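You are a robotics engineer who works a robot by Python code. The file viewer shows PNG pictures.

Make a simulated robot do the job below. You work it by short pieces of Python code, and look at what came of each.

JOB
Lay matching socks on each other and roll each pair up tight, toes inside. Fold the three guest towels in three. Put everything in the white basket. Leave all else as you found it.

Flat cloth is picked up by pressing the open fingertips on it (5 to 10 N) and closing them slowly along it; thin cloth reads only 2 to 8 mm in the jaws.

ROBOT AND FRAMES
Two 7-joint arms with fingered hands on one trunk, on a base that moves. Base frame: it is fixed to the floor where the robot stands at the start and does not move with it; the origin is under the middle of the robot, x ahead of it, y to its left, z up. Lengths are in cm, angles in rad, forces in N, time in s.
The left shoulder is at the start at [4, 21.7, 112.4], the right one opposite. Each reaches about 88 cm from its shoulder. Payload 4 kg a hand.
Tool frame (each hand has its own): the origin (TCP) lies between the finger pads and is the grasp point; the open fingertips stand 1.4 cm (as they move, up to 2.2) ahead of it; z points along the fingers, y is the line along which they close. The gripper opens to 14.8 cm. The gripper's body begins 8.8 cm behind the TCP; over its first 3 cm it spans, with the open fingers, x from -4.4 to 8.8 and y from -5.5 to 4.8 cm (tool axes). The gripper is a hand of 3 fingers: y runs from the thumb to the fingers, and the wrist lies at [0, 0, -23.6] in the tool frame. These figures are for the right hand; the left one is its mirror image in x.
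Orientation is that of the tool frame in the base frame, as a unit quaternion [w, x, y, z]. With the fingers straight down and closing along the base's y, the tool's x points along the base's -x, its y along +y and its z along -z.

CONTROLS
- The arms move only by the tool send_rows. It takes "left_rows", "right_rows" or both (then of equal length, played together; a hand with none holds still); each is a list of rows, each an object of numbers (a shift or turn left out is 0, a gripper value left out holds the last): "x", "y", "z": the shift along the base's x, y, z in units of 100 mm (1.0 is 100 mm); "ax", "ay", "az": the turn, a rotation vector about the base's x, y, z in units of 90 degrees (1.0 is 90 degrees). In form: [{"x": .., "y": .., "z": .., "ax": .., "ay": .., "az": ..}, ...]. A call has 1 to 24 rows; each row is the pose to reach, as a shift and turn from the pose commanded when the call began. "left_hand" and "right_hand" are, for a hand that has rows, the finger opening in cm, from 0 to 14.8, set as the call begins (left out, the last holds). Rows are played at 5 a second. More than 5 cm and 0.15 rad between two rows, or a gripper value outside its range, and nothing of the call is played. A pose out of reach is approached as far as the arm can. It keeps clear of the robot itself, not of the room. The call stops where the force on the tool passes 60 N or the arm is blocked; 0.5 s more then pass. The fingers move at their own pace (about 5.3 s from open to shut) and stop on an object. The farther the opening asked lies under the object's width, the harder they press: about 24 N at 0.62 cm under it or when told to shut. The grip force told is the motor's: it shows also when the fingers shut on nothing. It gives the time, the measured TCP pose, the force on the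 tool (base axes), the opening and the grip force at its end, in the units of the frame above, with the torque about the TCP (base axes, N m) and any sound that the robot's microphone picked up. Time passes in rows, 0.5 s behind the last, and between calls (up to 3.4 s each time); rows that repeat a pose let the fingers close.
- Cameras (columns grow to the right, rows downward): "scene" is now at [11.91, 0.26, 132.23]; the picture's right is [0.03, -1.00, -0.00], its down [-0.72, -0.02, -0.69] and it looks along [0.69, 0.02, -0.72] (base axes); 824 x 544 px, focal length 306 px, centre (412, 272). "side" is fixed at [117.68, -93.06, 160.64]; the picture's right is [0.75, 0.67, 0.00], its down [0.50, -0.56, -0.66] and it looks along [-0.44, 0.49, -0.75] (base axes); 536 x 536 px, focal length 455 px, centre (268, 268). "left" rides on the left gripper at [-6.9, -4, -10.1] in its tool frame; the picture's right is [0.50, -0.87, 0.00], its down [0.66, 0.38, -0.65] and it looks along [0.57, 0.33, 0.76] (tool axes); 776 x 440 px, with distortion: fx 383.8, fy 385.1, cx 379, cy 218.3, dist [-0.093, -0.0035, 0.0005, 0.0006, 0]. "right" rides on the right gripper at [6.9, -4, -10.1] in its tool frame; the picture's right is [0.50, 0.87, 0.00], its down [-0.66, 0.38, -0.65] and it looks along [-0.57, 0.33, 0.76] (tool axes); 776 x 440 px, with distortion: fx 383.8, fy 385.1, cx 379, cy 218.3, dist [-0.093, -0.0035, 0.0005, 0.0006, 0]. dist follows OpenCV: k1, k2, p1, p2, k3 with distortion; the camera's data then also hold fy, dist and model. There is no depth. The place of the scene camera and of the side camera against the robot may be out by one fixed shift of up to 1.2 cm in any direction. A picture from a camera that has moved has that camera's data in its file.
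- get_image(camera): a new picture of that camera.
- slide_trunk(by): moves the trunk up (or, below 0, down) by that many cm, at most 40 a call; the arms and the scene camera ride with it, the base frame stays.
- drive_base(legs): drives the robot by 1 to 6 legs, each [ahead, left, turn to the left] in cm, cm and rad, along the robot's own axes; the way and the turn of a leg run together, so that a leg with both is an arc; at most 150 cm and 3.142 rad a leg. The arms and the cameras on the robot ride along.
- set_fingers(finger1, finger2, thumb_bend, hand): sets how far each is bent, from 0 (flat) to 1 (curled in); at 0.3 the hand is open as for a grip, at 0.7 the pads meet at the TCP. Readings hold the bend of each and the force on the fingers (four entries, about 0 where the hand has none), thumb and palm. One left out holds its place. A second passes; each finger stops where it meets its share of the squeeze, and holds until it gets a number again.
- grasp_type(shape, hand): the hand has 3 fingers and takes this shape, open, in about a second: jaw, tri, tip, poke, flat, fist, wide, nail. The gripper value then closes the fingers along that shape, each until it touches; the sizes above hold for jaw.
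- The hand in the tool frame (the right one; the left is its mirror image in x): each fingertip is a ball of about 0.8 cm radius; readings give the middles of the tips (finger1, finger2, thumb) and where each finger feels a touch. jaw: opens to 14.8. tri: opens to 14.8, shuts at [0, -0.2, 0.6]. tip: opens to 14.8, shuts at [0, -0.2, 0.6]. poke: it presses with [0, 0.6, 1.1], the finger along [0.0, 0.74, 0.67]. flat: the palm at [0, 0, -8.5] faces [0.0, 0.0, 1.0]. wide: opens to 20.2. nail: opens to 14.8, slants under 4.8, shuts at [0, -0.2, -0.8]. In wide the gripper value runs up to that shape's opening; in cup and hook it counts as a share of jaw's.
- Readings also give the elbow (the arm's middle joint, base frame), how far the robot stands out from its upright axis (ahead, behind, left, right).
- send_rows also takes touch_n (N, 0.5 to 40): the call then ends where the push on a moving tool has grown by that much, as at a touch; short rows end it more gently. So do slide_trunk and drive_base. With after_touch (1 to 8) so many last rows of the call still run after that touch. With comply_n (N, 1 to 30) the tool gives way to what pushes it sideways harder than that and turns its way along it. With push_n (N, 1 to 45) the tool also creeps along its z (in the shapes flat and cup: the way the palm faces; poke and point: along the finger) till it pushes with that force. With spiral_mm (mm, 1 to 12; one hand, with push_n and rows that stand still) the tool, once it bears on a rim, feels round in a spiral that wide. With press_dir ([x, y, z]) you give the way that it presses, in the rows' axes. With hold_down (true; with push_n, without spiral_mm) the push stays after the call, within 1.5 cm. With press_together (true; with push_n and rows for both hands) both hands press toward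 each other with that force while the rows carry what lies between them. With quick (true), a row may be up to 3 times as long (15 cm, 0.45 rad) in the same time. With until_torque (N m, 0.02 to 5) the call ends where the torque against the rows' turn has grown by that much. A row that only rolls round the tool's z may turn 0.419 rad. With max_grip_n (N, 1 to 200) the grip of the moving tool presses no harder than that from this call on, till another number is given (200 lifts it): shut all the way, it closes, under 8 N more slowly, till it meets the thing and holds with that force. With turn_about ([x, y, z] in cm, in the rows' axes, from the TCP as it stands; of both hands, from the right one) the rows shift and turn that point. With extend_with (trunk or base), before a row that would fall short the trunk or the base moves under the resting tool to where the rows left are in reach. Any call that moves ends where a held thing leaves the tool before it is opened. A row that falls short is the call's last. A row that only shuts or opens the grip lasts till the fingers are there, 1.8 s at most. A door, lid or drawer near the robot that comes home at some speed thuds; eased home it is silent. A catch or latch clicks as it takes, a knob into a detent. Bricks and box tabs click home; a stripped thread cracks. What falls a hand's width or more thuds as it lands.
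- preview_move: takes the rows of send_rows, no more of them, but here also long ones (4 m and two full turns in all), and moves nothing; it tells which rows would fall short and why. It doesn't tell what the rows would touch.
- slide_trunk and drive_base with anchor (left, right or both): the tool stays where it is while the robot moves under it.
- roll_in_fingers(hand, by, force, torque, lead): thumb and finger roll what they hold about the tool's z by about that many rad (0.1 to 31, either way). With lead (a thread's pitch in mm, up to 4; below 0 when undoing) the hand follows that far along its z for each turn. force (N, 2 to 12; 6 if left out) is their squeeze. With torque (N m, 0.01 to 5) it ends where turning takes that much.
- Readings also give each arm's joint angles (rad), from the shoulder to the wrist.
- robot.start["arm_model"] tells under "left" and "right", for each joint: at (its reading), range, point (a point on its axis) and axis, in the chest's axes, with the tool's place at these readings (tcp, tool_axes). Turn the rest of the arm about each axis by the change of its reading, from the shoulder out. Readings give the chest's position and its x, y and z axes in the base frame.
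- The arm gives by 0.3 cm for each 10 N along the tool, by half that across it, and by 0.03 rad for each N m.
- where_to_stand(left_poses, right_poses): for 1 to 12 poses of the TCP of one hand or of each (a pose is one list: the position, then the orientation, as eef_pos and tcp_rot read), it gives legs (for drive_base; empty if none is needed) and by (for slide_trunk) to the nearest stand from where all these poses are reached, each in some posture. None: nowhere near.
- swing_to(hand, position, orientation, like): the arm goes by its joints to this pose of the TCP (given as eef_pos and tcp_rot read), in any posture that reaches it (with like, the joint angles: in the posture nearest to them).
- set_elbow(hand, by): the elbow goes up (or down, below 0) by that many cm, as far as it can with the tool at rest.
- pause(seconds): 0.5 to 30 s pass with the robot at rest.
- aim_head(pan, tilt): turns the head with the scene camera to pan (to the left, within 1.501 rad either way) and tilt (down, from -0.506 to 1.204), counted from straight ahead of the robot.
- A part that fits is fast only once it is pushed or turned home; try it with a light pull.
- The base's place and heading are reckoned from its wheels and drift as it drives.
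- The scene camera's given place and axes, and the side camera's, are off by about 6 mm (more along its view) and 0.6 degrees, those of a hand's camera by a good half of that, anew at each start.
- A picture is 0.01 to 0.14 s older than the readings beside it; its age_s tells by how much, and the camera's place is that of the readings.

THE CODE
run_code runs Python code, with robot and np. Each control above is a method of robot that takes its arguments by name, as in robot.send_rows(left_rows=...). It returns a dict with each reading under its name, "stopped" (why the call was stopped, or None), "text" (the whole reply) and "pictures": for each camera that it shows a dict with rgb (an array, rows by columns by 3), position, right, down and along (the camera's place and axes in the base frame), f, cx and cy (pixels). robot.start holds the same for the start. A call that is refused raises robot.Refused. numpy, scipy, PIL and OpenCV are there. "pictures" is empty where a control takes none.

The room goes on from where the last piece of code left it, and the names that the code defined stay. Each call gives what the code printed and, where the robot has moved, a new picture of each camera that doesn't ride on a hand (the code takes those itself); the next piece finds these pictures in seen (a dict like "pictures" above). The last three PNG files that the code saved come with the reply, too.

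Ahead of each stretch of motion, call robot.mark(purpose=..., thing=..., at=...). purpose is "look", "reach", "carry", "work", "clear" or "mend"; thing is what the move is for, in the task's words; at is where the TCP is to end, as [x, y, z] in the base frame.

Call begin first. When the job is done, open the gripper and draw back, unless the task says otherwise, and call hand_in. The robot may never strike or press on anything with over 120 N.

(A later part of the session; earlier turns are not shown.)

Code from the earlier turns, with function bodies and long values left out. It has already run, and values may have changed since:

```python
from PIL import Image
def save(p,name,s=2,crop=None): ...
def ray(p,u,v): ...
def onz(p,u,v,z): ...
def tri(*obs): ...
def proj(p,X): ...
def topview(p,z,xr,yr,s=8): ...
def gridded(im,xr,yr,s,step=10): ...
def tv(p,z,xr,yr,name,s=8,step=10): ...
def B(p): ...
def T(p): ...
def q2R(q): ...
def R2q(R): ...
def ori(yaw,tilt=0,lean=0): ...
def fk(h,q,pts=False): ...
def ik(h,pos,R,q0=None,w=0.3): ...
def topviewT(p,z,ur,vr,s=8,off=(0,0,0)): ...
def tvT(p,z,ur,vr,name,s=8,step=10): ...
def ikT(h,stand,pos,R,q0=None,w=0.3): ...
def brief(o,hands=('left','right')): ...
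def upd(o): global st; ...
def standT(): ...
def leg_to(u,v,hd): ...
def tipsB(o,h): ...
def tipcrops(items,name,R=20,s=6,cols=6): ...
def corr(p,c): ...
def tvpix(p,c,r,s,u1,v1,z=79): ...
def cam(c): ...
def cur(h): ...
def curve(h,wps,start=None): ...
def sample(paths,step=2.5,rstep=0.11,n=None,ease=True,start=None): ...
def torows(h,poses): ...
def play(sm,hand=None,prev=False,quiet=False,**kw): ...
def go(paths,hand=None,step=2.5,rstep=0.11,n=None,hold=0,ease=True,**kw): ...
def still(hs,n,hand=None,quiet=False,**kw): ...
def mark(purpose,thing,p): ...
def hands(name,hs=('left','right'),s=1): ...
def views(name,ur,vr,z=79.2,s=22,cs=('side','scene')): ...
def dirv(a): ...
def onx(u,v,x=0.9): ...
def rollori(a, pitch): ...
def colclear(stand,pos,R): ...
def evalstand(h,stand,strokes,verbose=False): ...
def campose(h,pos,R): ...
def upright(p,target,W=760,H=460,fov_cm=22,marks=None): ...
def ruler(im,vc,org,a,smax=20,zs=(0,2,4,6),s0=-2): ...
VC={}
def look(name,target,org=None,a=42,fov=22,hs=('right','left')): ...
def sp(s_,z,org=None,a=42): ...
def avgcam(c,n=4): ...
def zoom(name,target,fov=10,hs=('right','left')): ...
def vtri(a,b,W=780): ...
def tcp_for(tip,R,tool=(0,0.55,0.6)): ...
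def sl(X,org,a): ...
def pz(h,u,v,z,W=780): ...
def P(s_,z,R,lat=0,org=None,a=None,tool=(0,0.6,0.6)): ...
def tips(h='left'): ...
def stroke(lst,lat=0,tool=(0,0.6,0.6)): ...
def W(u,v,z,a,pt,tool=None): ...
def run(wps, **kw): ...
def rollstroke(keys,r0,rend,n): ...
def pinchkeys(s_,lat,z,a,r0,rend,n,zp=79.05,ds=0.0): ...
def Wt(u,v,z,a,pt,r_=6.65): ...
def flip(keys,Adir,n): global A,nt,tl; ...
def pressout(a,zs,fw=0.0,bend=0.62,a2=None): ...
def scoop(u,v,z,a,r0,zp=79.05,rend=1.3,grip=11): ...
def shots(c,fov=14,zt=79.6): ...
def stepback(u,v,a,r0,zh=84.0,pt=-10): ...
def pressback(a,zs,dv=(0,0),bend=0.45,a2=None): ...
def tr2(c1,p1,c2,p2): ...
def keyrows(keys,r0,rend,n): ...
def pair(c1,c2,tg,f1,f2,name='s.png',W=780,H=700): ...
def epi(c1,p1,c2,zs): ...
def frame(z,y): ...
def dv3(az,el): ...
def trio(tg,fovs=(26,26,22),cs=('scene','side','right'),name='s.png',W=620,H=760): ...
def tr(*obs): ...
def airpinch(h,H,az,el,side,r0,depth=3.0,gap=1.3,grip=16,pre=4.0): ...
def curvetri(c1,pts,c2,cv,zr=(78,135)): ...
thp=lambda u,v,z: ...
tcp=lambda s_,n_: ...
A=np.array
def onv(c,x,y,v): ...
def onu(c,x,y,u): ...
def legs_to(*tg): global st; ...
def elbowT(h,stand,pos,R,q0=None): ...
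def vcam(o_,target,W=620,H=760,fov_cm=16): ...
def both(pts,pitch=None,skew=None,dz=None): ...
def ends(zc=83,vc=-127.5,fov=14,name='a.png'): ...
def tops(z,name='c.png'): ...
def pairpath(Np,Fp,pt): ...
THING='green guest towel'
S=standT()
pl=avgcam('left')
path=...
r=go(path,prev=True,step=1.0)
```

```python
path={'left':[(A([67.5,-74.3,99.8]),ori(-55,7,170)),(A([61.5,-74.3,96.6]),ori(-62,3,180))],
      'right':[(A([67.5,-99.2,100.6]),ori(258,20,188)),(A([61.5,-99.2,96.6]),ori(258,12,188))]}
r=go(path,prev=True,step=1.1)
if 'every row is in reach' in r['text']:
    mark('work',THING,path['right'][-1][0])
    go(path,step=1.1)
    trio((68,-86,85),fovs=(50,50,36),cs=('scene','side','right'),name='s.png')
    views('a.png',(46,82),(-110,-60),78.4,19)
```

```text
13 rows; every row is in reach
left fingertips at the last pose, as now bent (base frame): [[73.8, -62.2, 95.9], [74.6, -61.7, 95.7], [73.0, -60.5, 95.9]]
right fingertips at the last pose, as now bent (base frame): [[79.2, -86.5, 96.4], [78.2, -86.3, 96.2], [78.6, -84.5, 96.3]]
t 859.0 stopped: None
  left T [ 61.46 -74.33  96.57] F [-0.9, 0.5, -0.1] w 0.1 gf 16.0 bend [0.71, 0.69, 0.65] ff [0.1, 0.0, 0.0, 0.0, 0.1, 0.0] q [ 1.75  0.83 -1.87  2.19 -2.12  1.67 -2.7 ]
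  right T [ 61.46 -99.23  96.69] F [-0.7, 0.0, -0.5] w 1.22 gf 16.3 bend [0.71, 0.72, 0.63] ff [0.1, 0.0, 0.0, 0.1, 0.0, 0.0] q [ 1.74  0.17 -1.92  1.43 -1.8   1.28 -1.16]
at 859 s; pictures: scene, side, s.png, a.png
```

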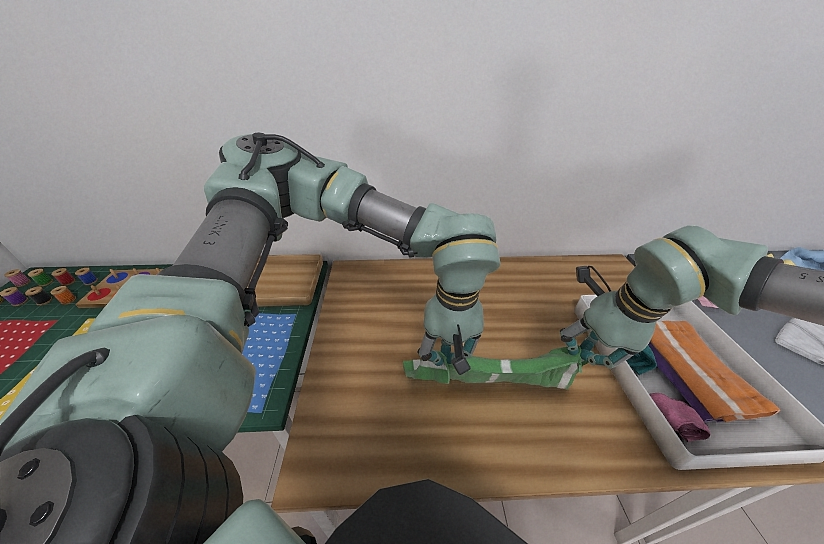

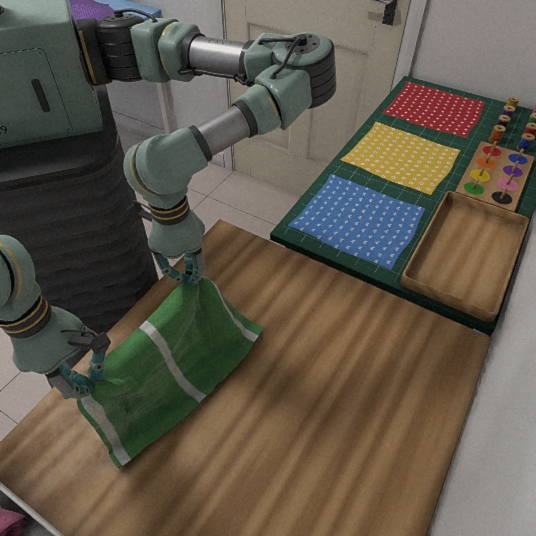

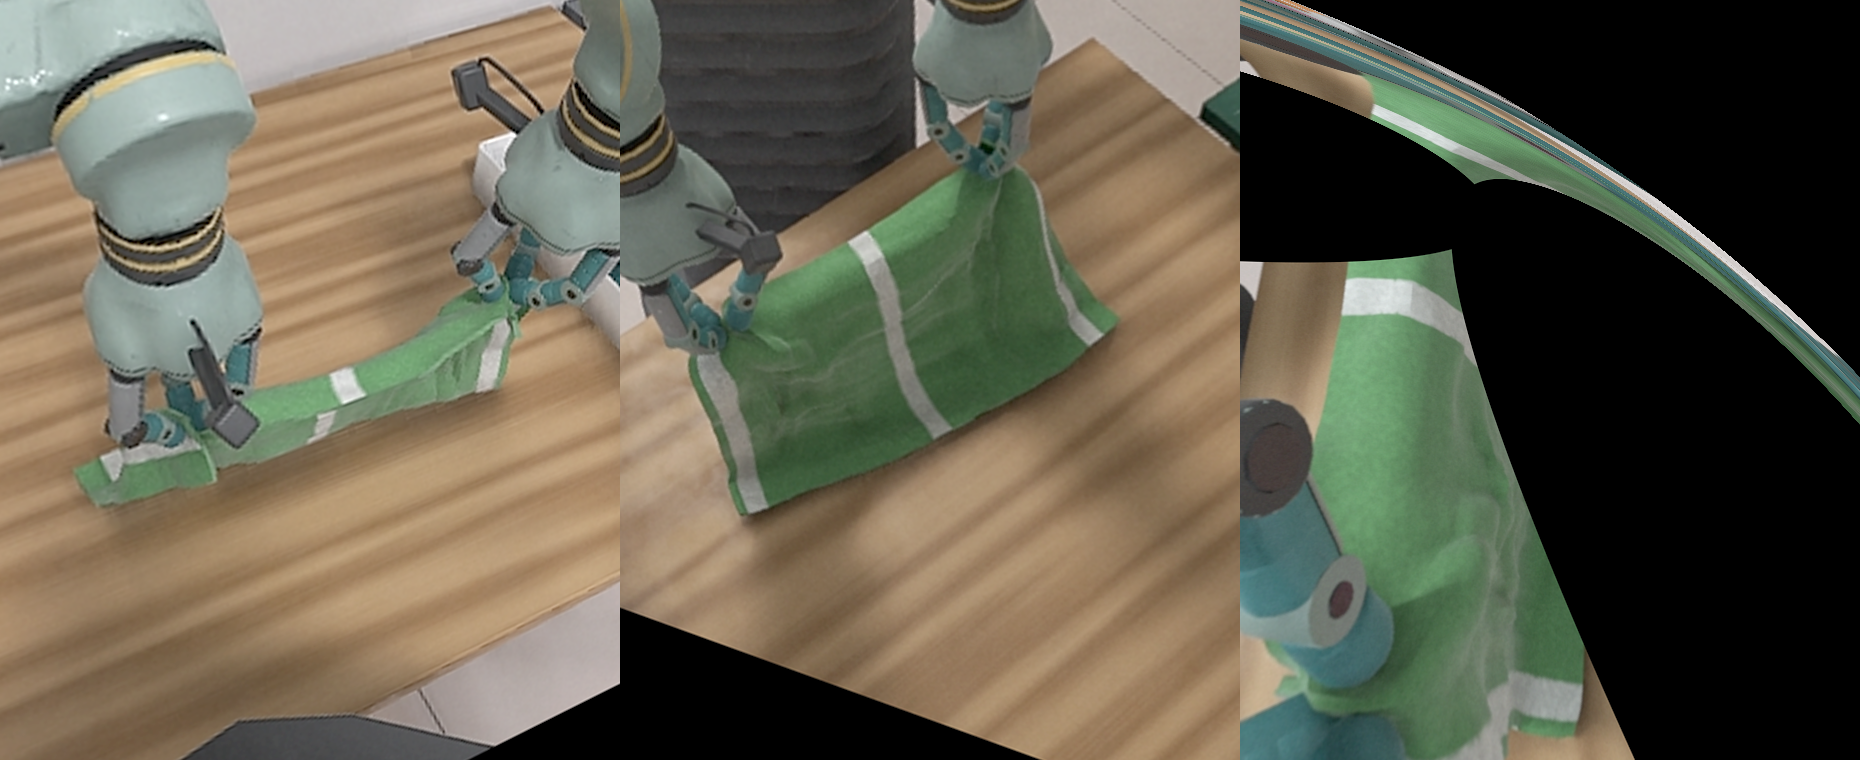

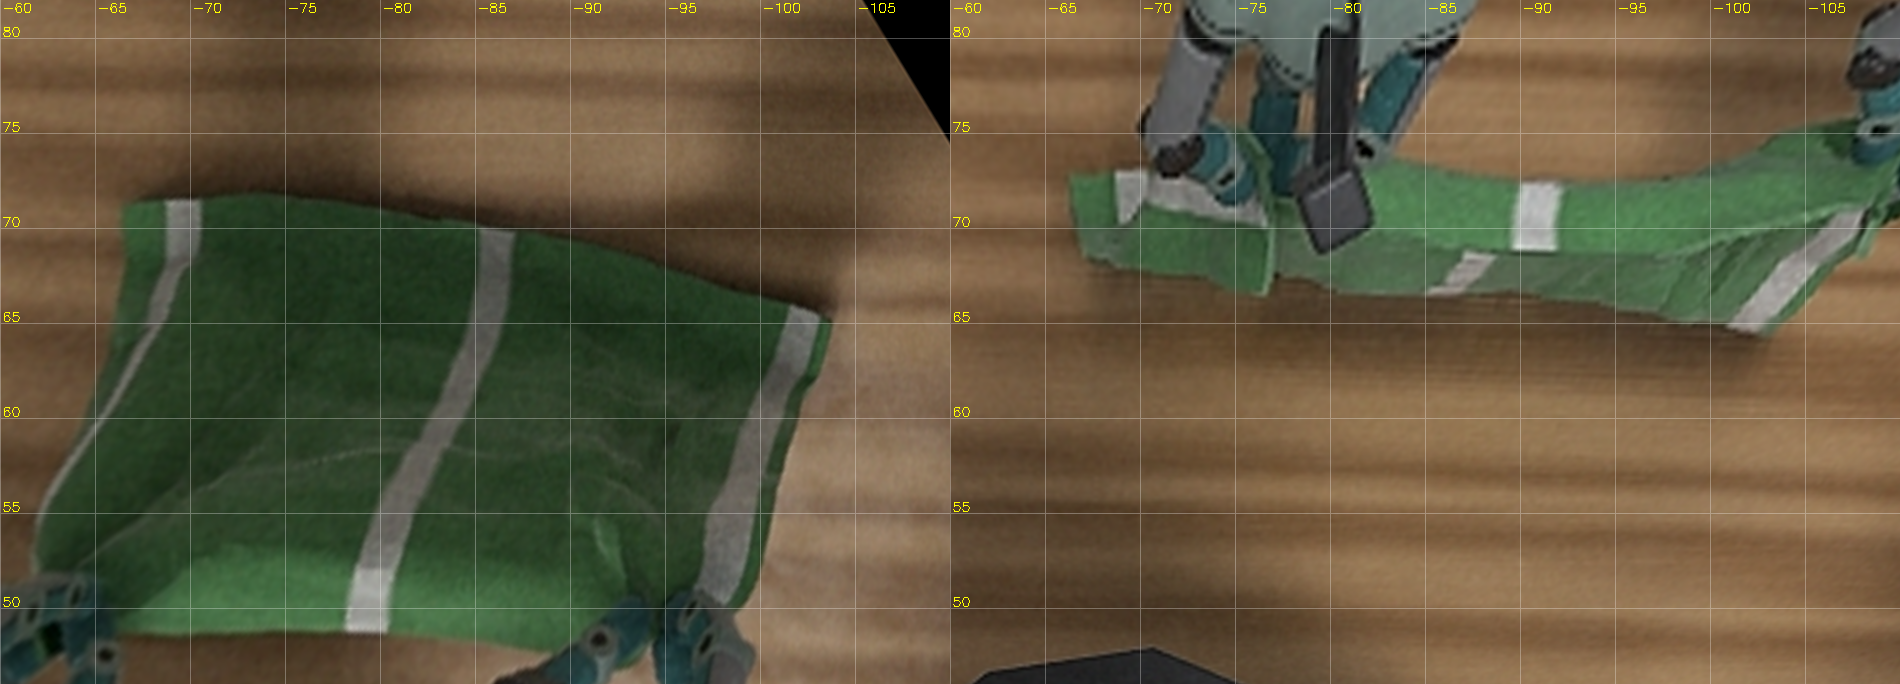

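```python
path={'left':[(A([57.5,-73,91.5]),ori(-68,3,0)),(A([53.5,-71.6,85.5]),ori(-76,7,0)),(A([50.9,-70.7,81.2]),ori(-80,9,0))],
      'right':[(A([56,-97.8,91.8]),ori(255,6,188)),(A([50.5,-96.4,85.8]),ori(250,1,188)),(A([47.2,-95.4,81.2]),ori(247,0,188))]}
r=go(path,prev=True,step=1.2)
for h in path: print(elbowT(h,S,*path[h][-1]))
if 'every row is in reach' in r['text']:
    mark('work',THING,path['right'][-1][0])
    go(path,step=1.2)
    trio((58,-84,80),fovs=(52,52,30),cs=('scene','side','right'),name='s.png')
    views('a.png',(40,80),(-110,-58),78.4,18)
```

```text
20 rows; every row is in reach
left fingertips at the last pose, as now bent (base frame): [[62.5, -60.5, 80.6], [63.4, -60.2, 80.2], [62.3, -58.7, 80.7]]
right fingertips at the last pose, as now bent (base frame): [[64.3, -85.5, 80.7], [63.4, -85.0, 80.7], [64.2, -83.5, 80.6]]
(array([ 1.43,  0.79, -2.07,  2.26, -2.28,  1.29, -2.69]), 0.0, array([ 32.5, -51.4, 121.4]), array([ 68.7, -49.6, 116.1]), array([ 54.6, -70.7, 104.5]))
(array([ 1.54,  0.23, -2.1 ,  1.76, -2.06,  1.24, -0.61]), 0.0, array([  5.5, -85.2, 121.4]), array([  30. , -112.3,  118.9]), array([ 47.2, -95.4, 104.8]))
t 863.6 stopped: None
  left T [ 50.92 -70.71  81.3 ] F [-0.5, -0.4, 2.3] w 0.1 gf 16.3 bend [0.71, 0.69, 0.65] ff [0.0, 0.0, 0.0, 0.0, 0.0, 0.1] q [ 1.36  0.81 -1.99  2.26 -2.32  1.35 -2.72]
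  right T [ 47.16 -95.44  81.21] F [-0.7, -0.5, 0.0] w 1.19 gf 16.1 bend [0.71, 0.72, 0.63] ff [0.0, 0.0, 0.0, 0.0, 0.0, 0.0] q [ 1.53  0.23 -2.1   1.76 -2.07  1.24 -0.61]
at 864 s; pictures: scene, side, s.png, a.png
```

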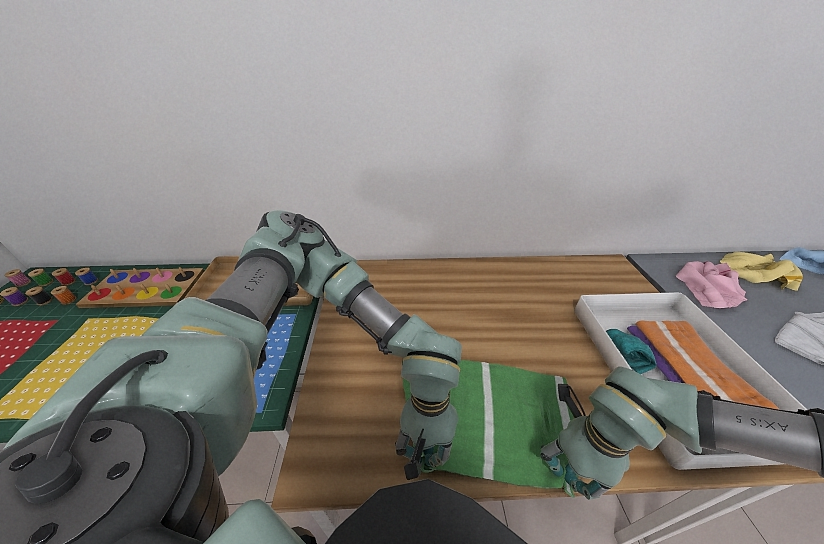

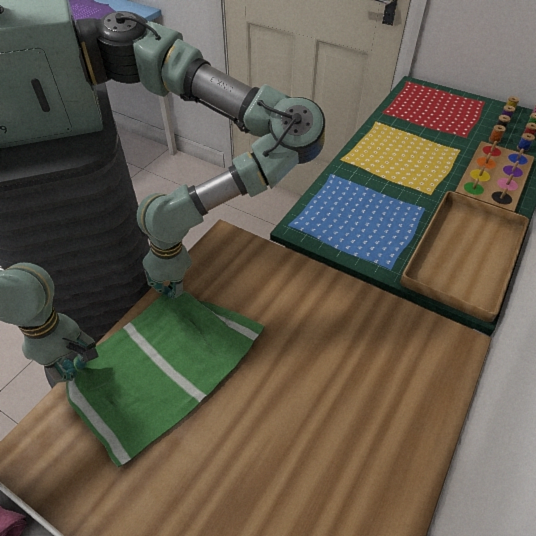

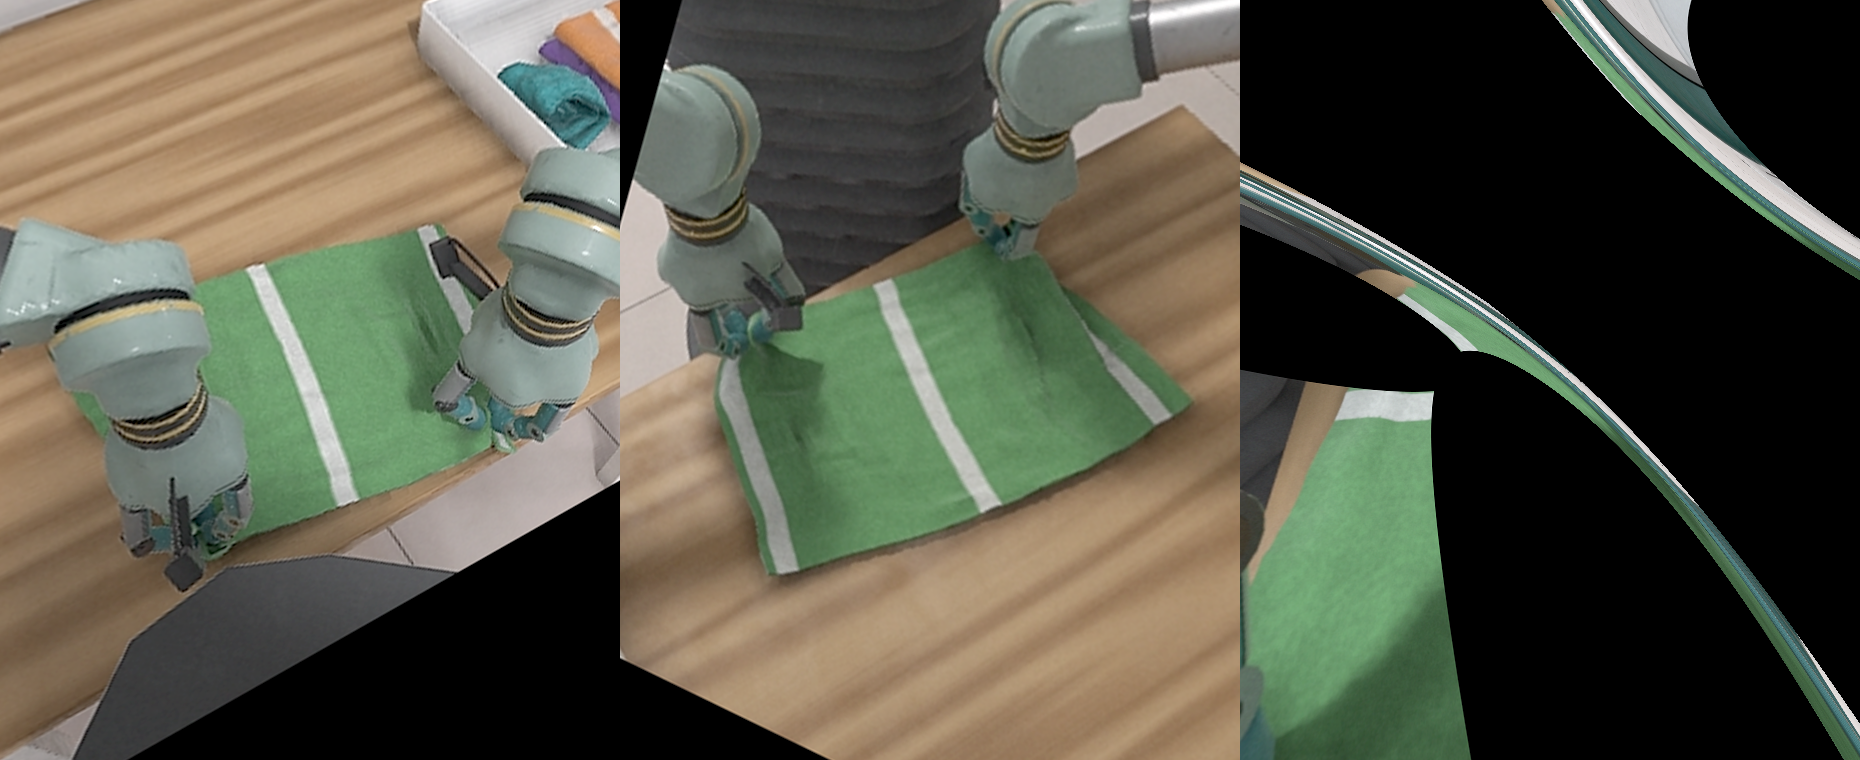

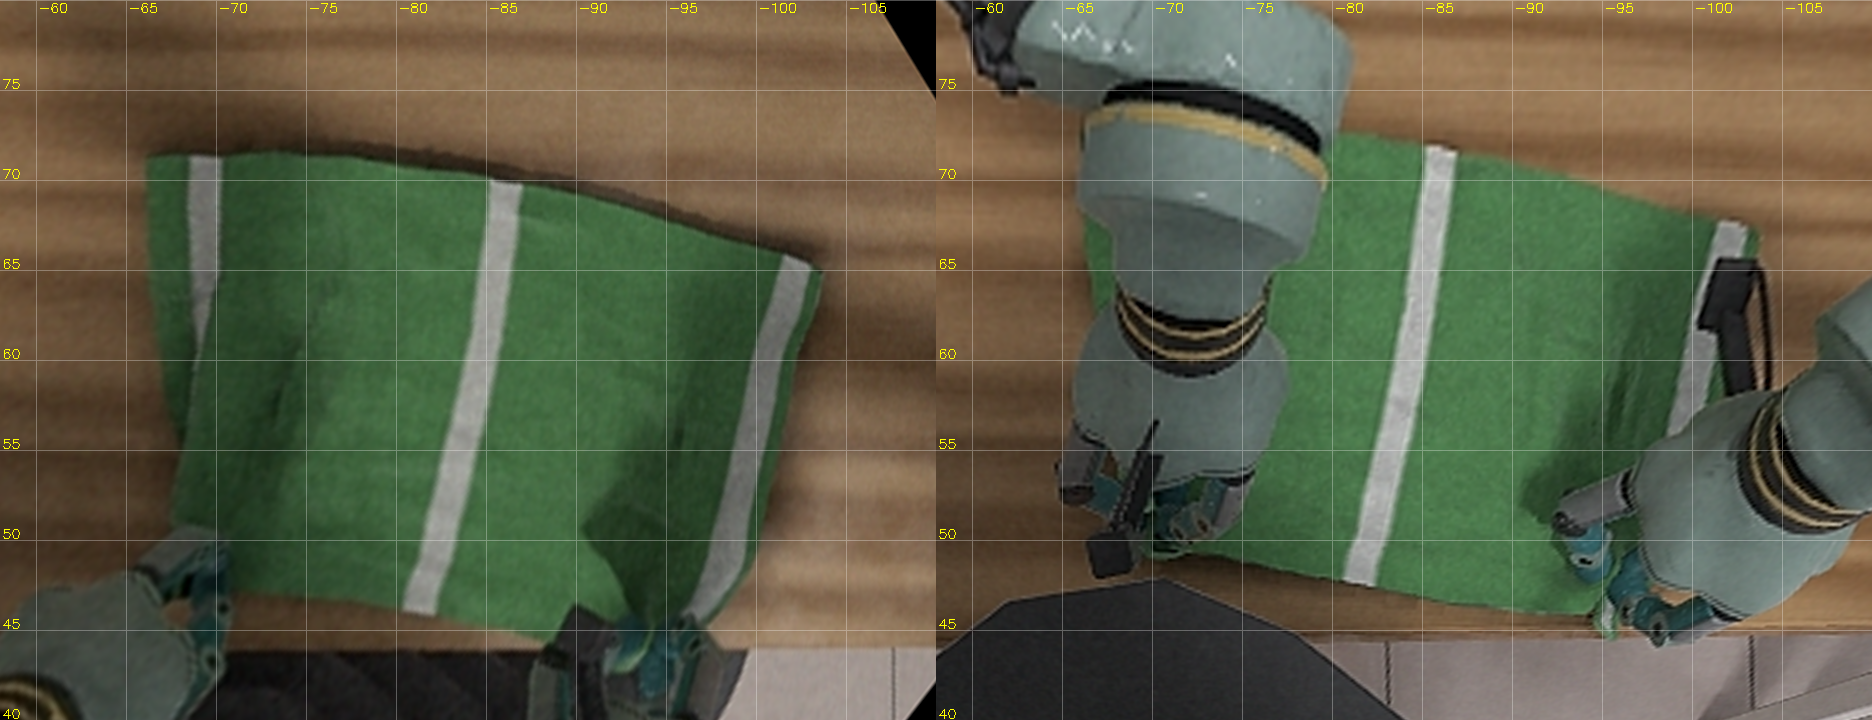

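```python
a,VC['left']=upright(avgcam('left'),(52,-70,79.5),W=900,H=700,fov_cm=15)
b,VC['right']=upright(avgcam('right'),(47.5,-96,79.5),W=900,H=700,fov_cm=15)
Image.fromarray(np.hstack([a,b])).save('a.png')
a,VC['scene']=upright(avgcam('scene',10),(50,-70,79.5),W=900,H=700,fov_cm=15)
b,VC['side']=upright(avgcam('side',10),(54,-69,79.5),W=900,H=700,fov_cm=22)
Image.fromarray(np.hstack([a,b])).save('b.png')
```

```text
at 864 s; pictures: a.png, b.png
```

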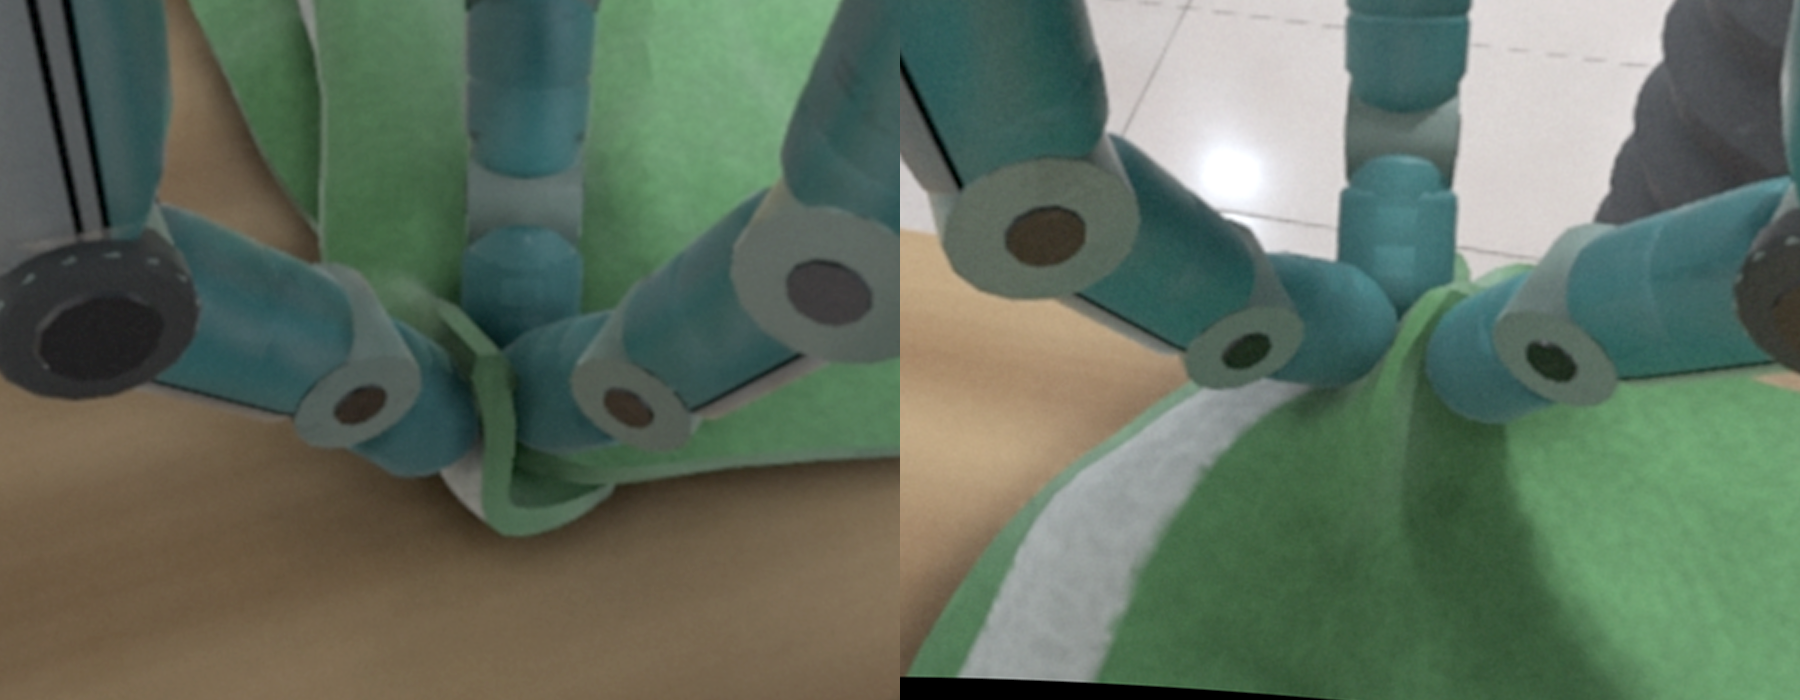

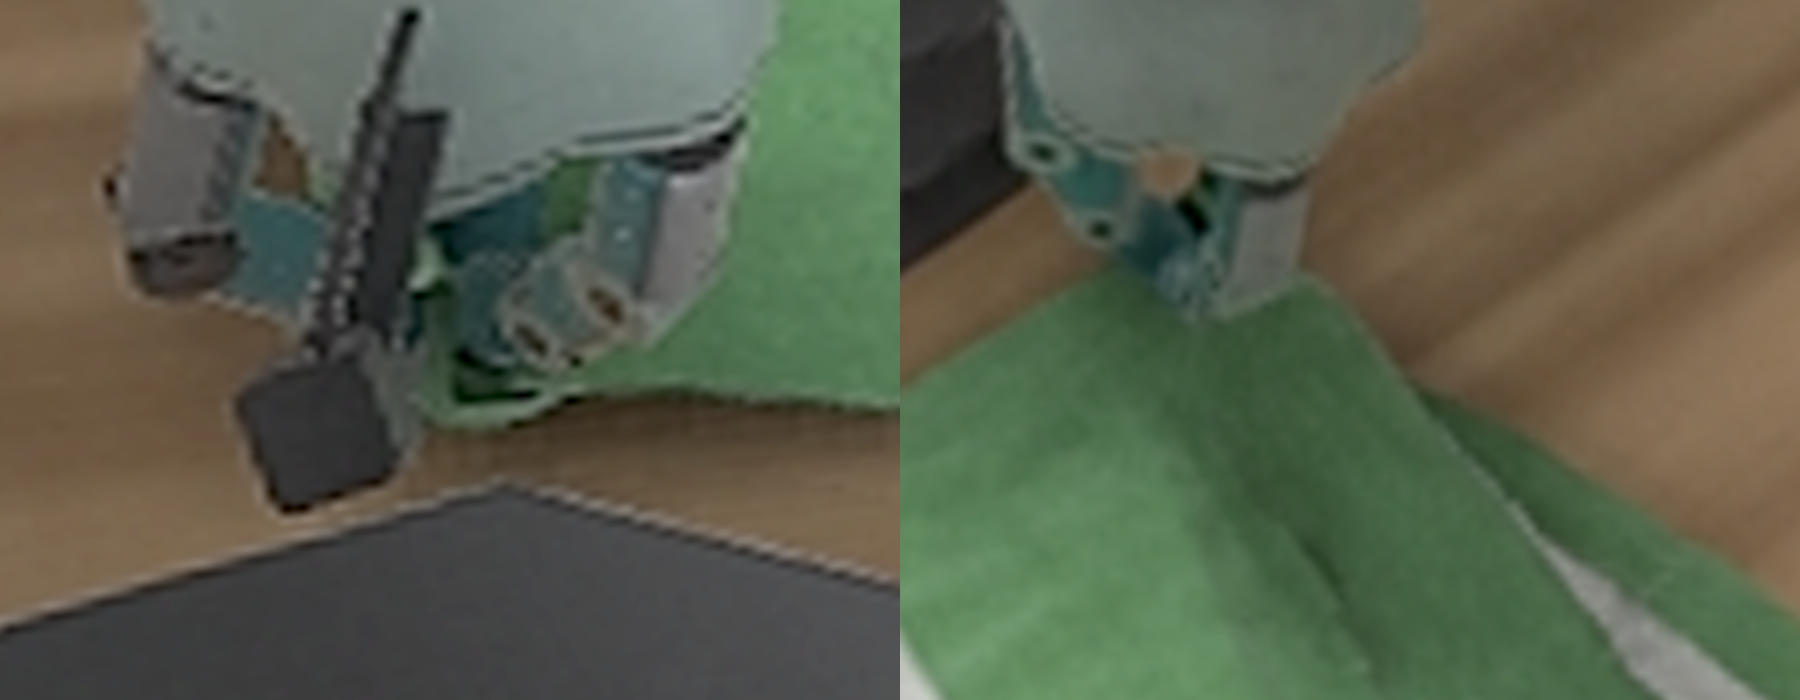

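```python
YW=80
path={'left':[(A([51.3,-70.3,85]),ori(-76,9,0)),(A([60,-71.5,88.5]),ori(-25,6,0)),(A([67.5,-78.5,88]),ori(35,3,90)),(A([68.6,-89.2,84]),ori(YW))],
      'right':[(A([47.3,-95.4,85]),ori(243)),(A([47.8,-94,87.5]),ori(190)),(A([48.6,-90,87]),ori(128)),(A([49.2,-85.5,84]),ori(YW))]}
r=go(path,prev=True,step=2.2,rstep=0.14)
if 'every row is in reach' in r['text']:
    mark('clear',THING,cur('right')[0])
    o=upd(robot.set_fingers(finger1=0.68,finger2=0.68,thumb_bend=0.48,hand='right'))
    o=upd(robot.set_fingers(finger1=0.68,finger2=0.68,thumb_bend=0.48,hand='left'))
    views('c.png',(40,80),(-110,-58),78.4,18)
    a,VC['left']=upright(avgcam('left'),(52,-70,79.5),W=900,H=700,fov_cm=15)
    b,VC['right']=upright(avgcam('right'),(47.5,-96,79.5),W=900,H=700,fov_cm=15)
    Image.fromarray(np.hstack([a,b])).save('a.png')
```

```text
24 rows; every row is in reach
left fingertips at the last pose, as now bent (base frame): [[84.1, -75.1, 83.2], [83.1, -75.0, 83.0], [83.7, -76.9, 83.3]]
right fingertips at the last pose, as now bent (base frame): [[63.4, -75.0, 83.4], [64.3, -75.2, 83.5], [64.0, -76.9, 83.4]]
at 866 s; pictures: scene, side, c.png, a.png
```

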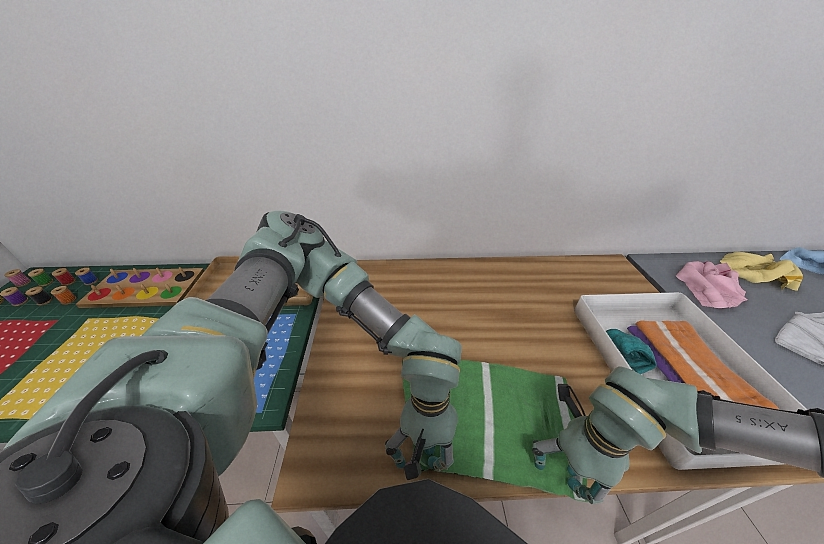

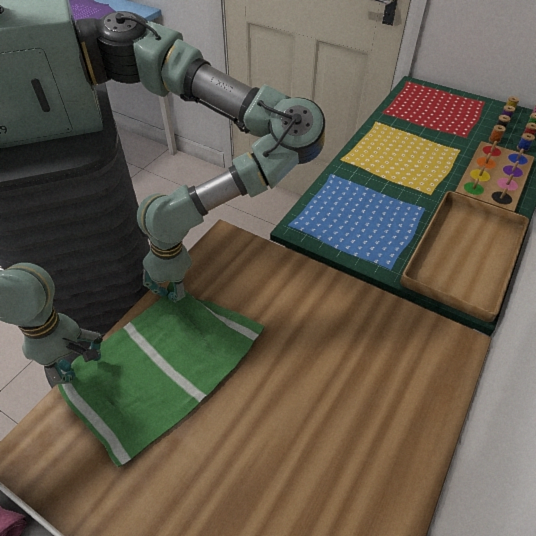

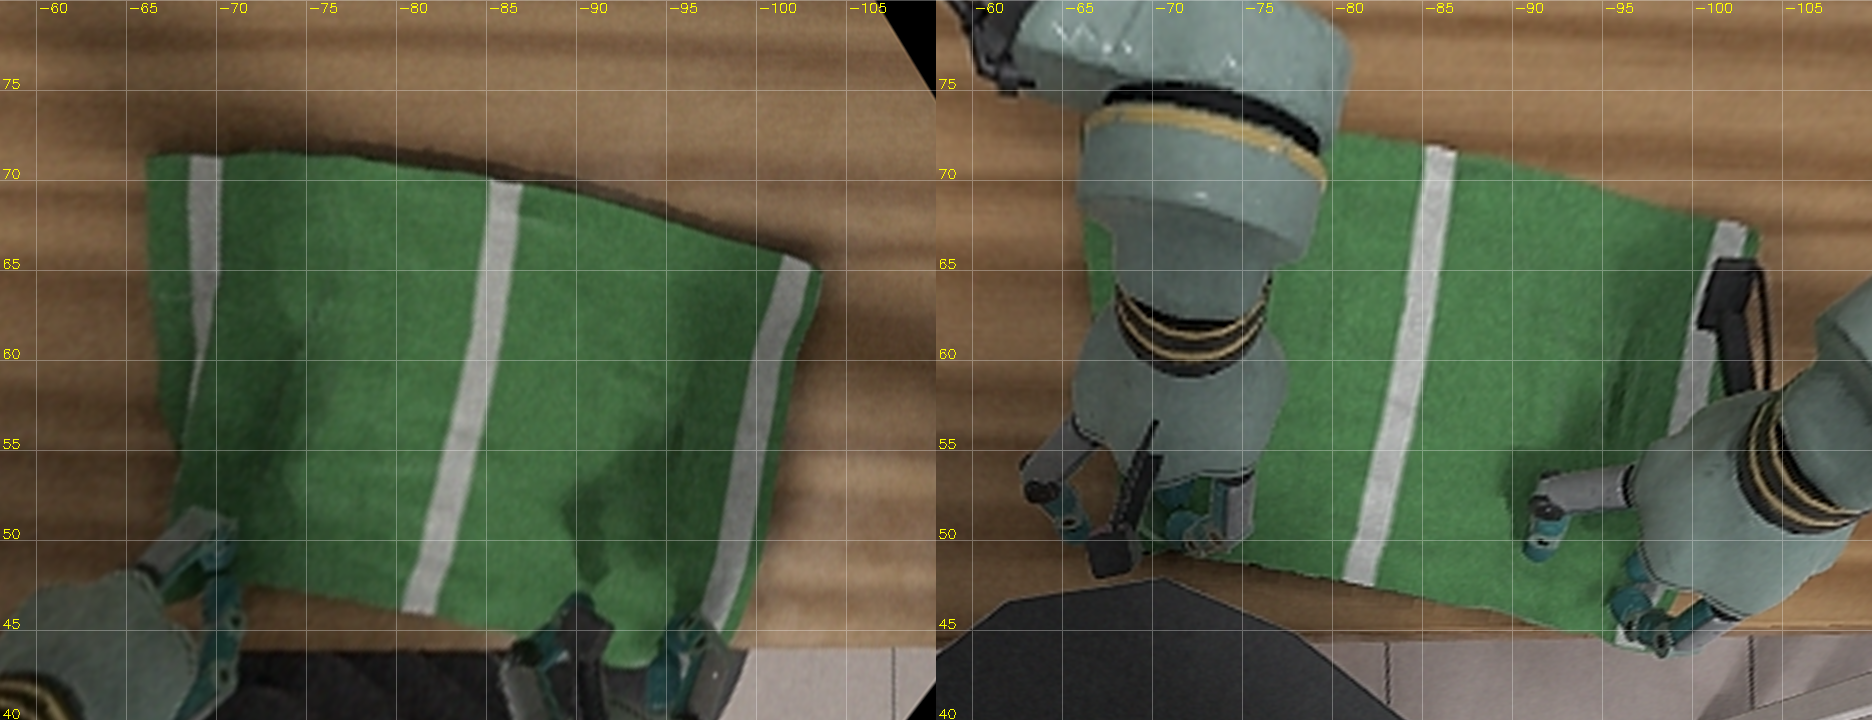

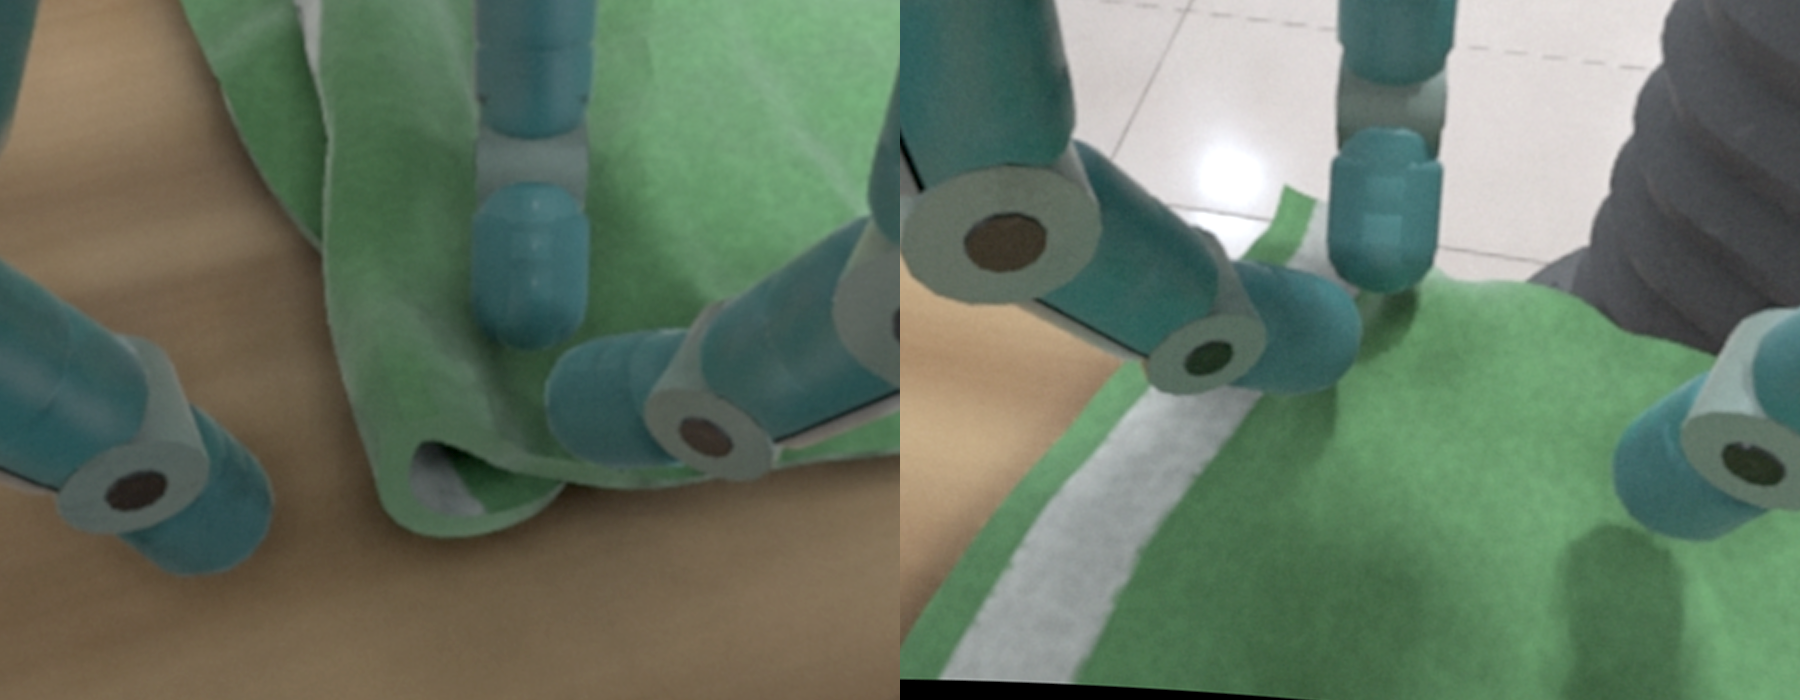

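```python
mark('reach',THING,path['right'][-1][0])
go(path,step=2.2,rstep=0.14)
views('c.png',(40,80),(-110,-58),78.4,18)
Image.fromarray(np.hstack([tvT(avgcam('right',6),78.4,(40,60),(-102,-76),None,34,2),tvT(avgcam('left',6),78.4,(58,78),(-106,-80),None,34,2)])).save('a.png')
```

```text
t 871.8 stopped: None
  left T [ 68.57 -89.22  83.96] F [-0.3, 0.9, 0.1] w 4.11 gf 0.1 bend [0.68, 0.68, 0.48] ff [0.0, 0.0, 0.0, 0.1, 0.1, 0.1] q [ 1.28  0.45 -1.53  1.38 -2.34  1.72 -0.66]
  right T [ 49.17 -85.45  83.99] F [-0.5, -0.8, 0.4] w 3.98 gf 0.0 bend [0.68, 0.68, 0.48] ff [0.0, 0.0, 0.0, 0.0, 0.1, 0.0] q [ 1.24  0.1  -1.65  1.78 -2.5   1.85  2.18]
at 872 s; pictures: scene, side, c.png, a.png
```

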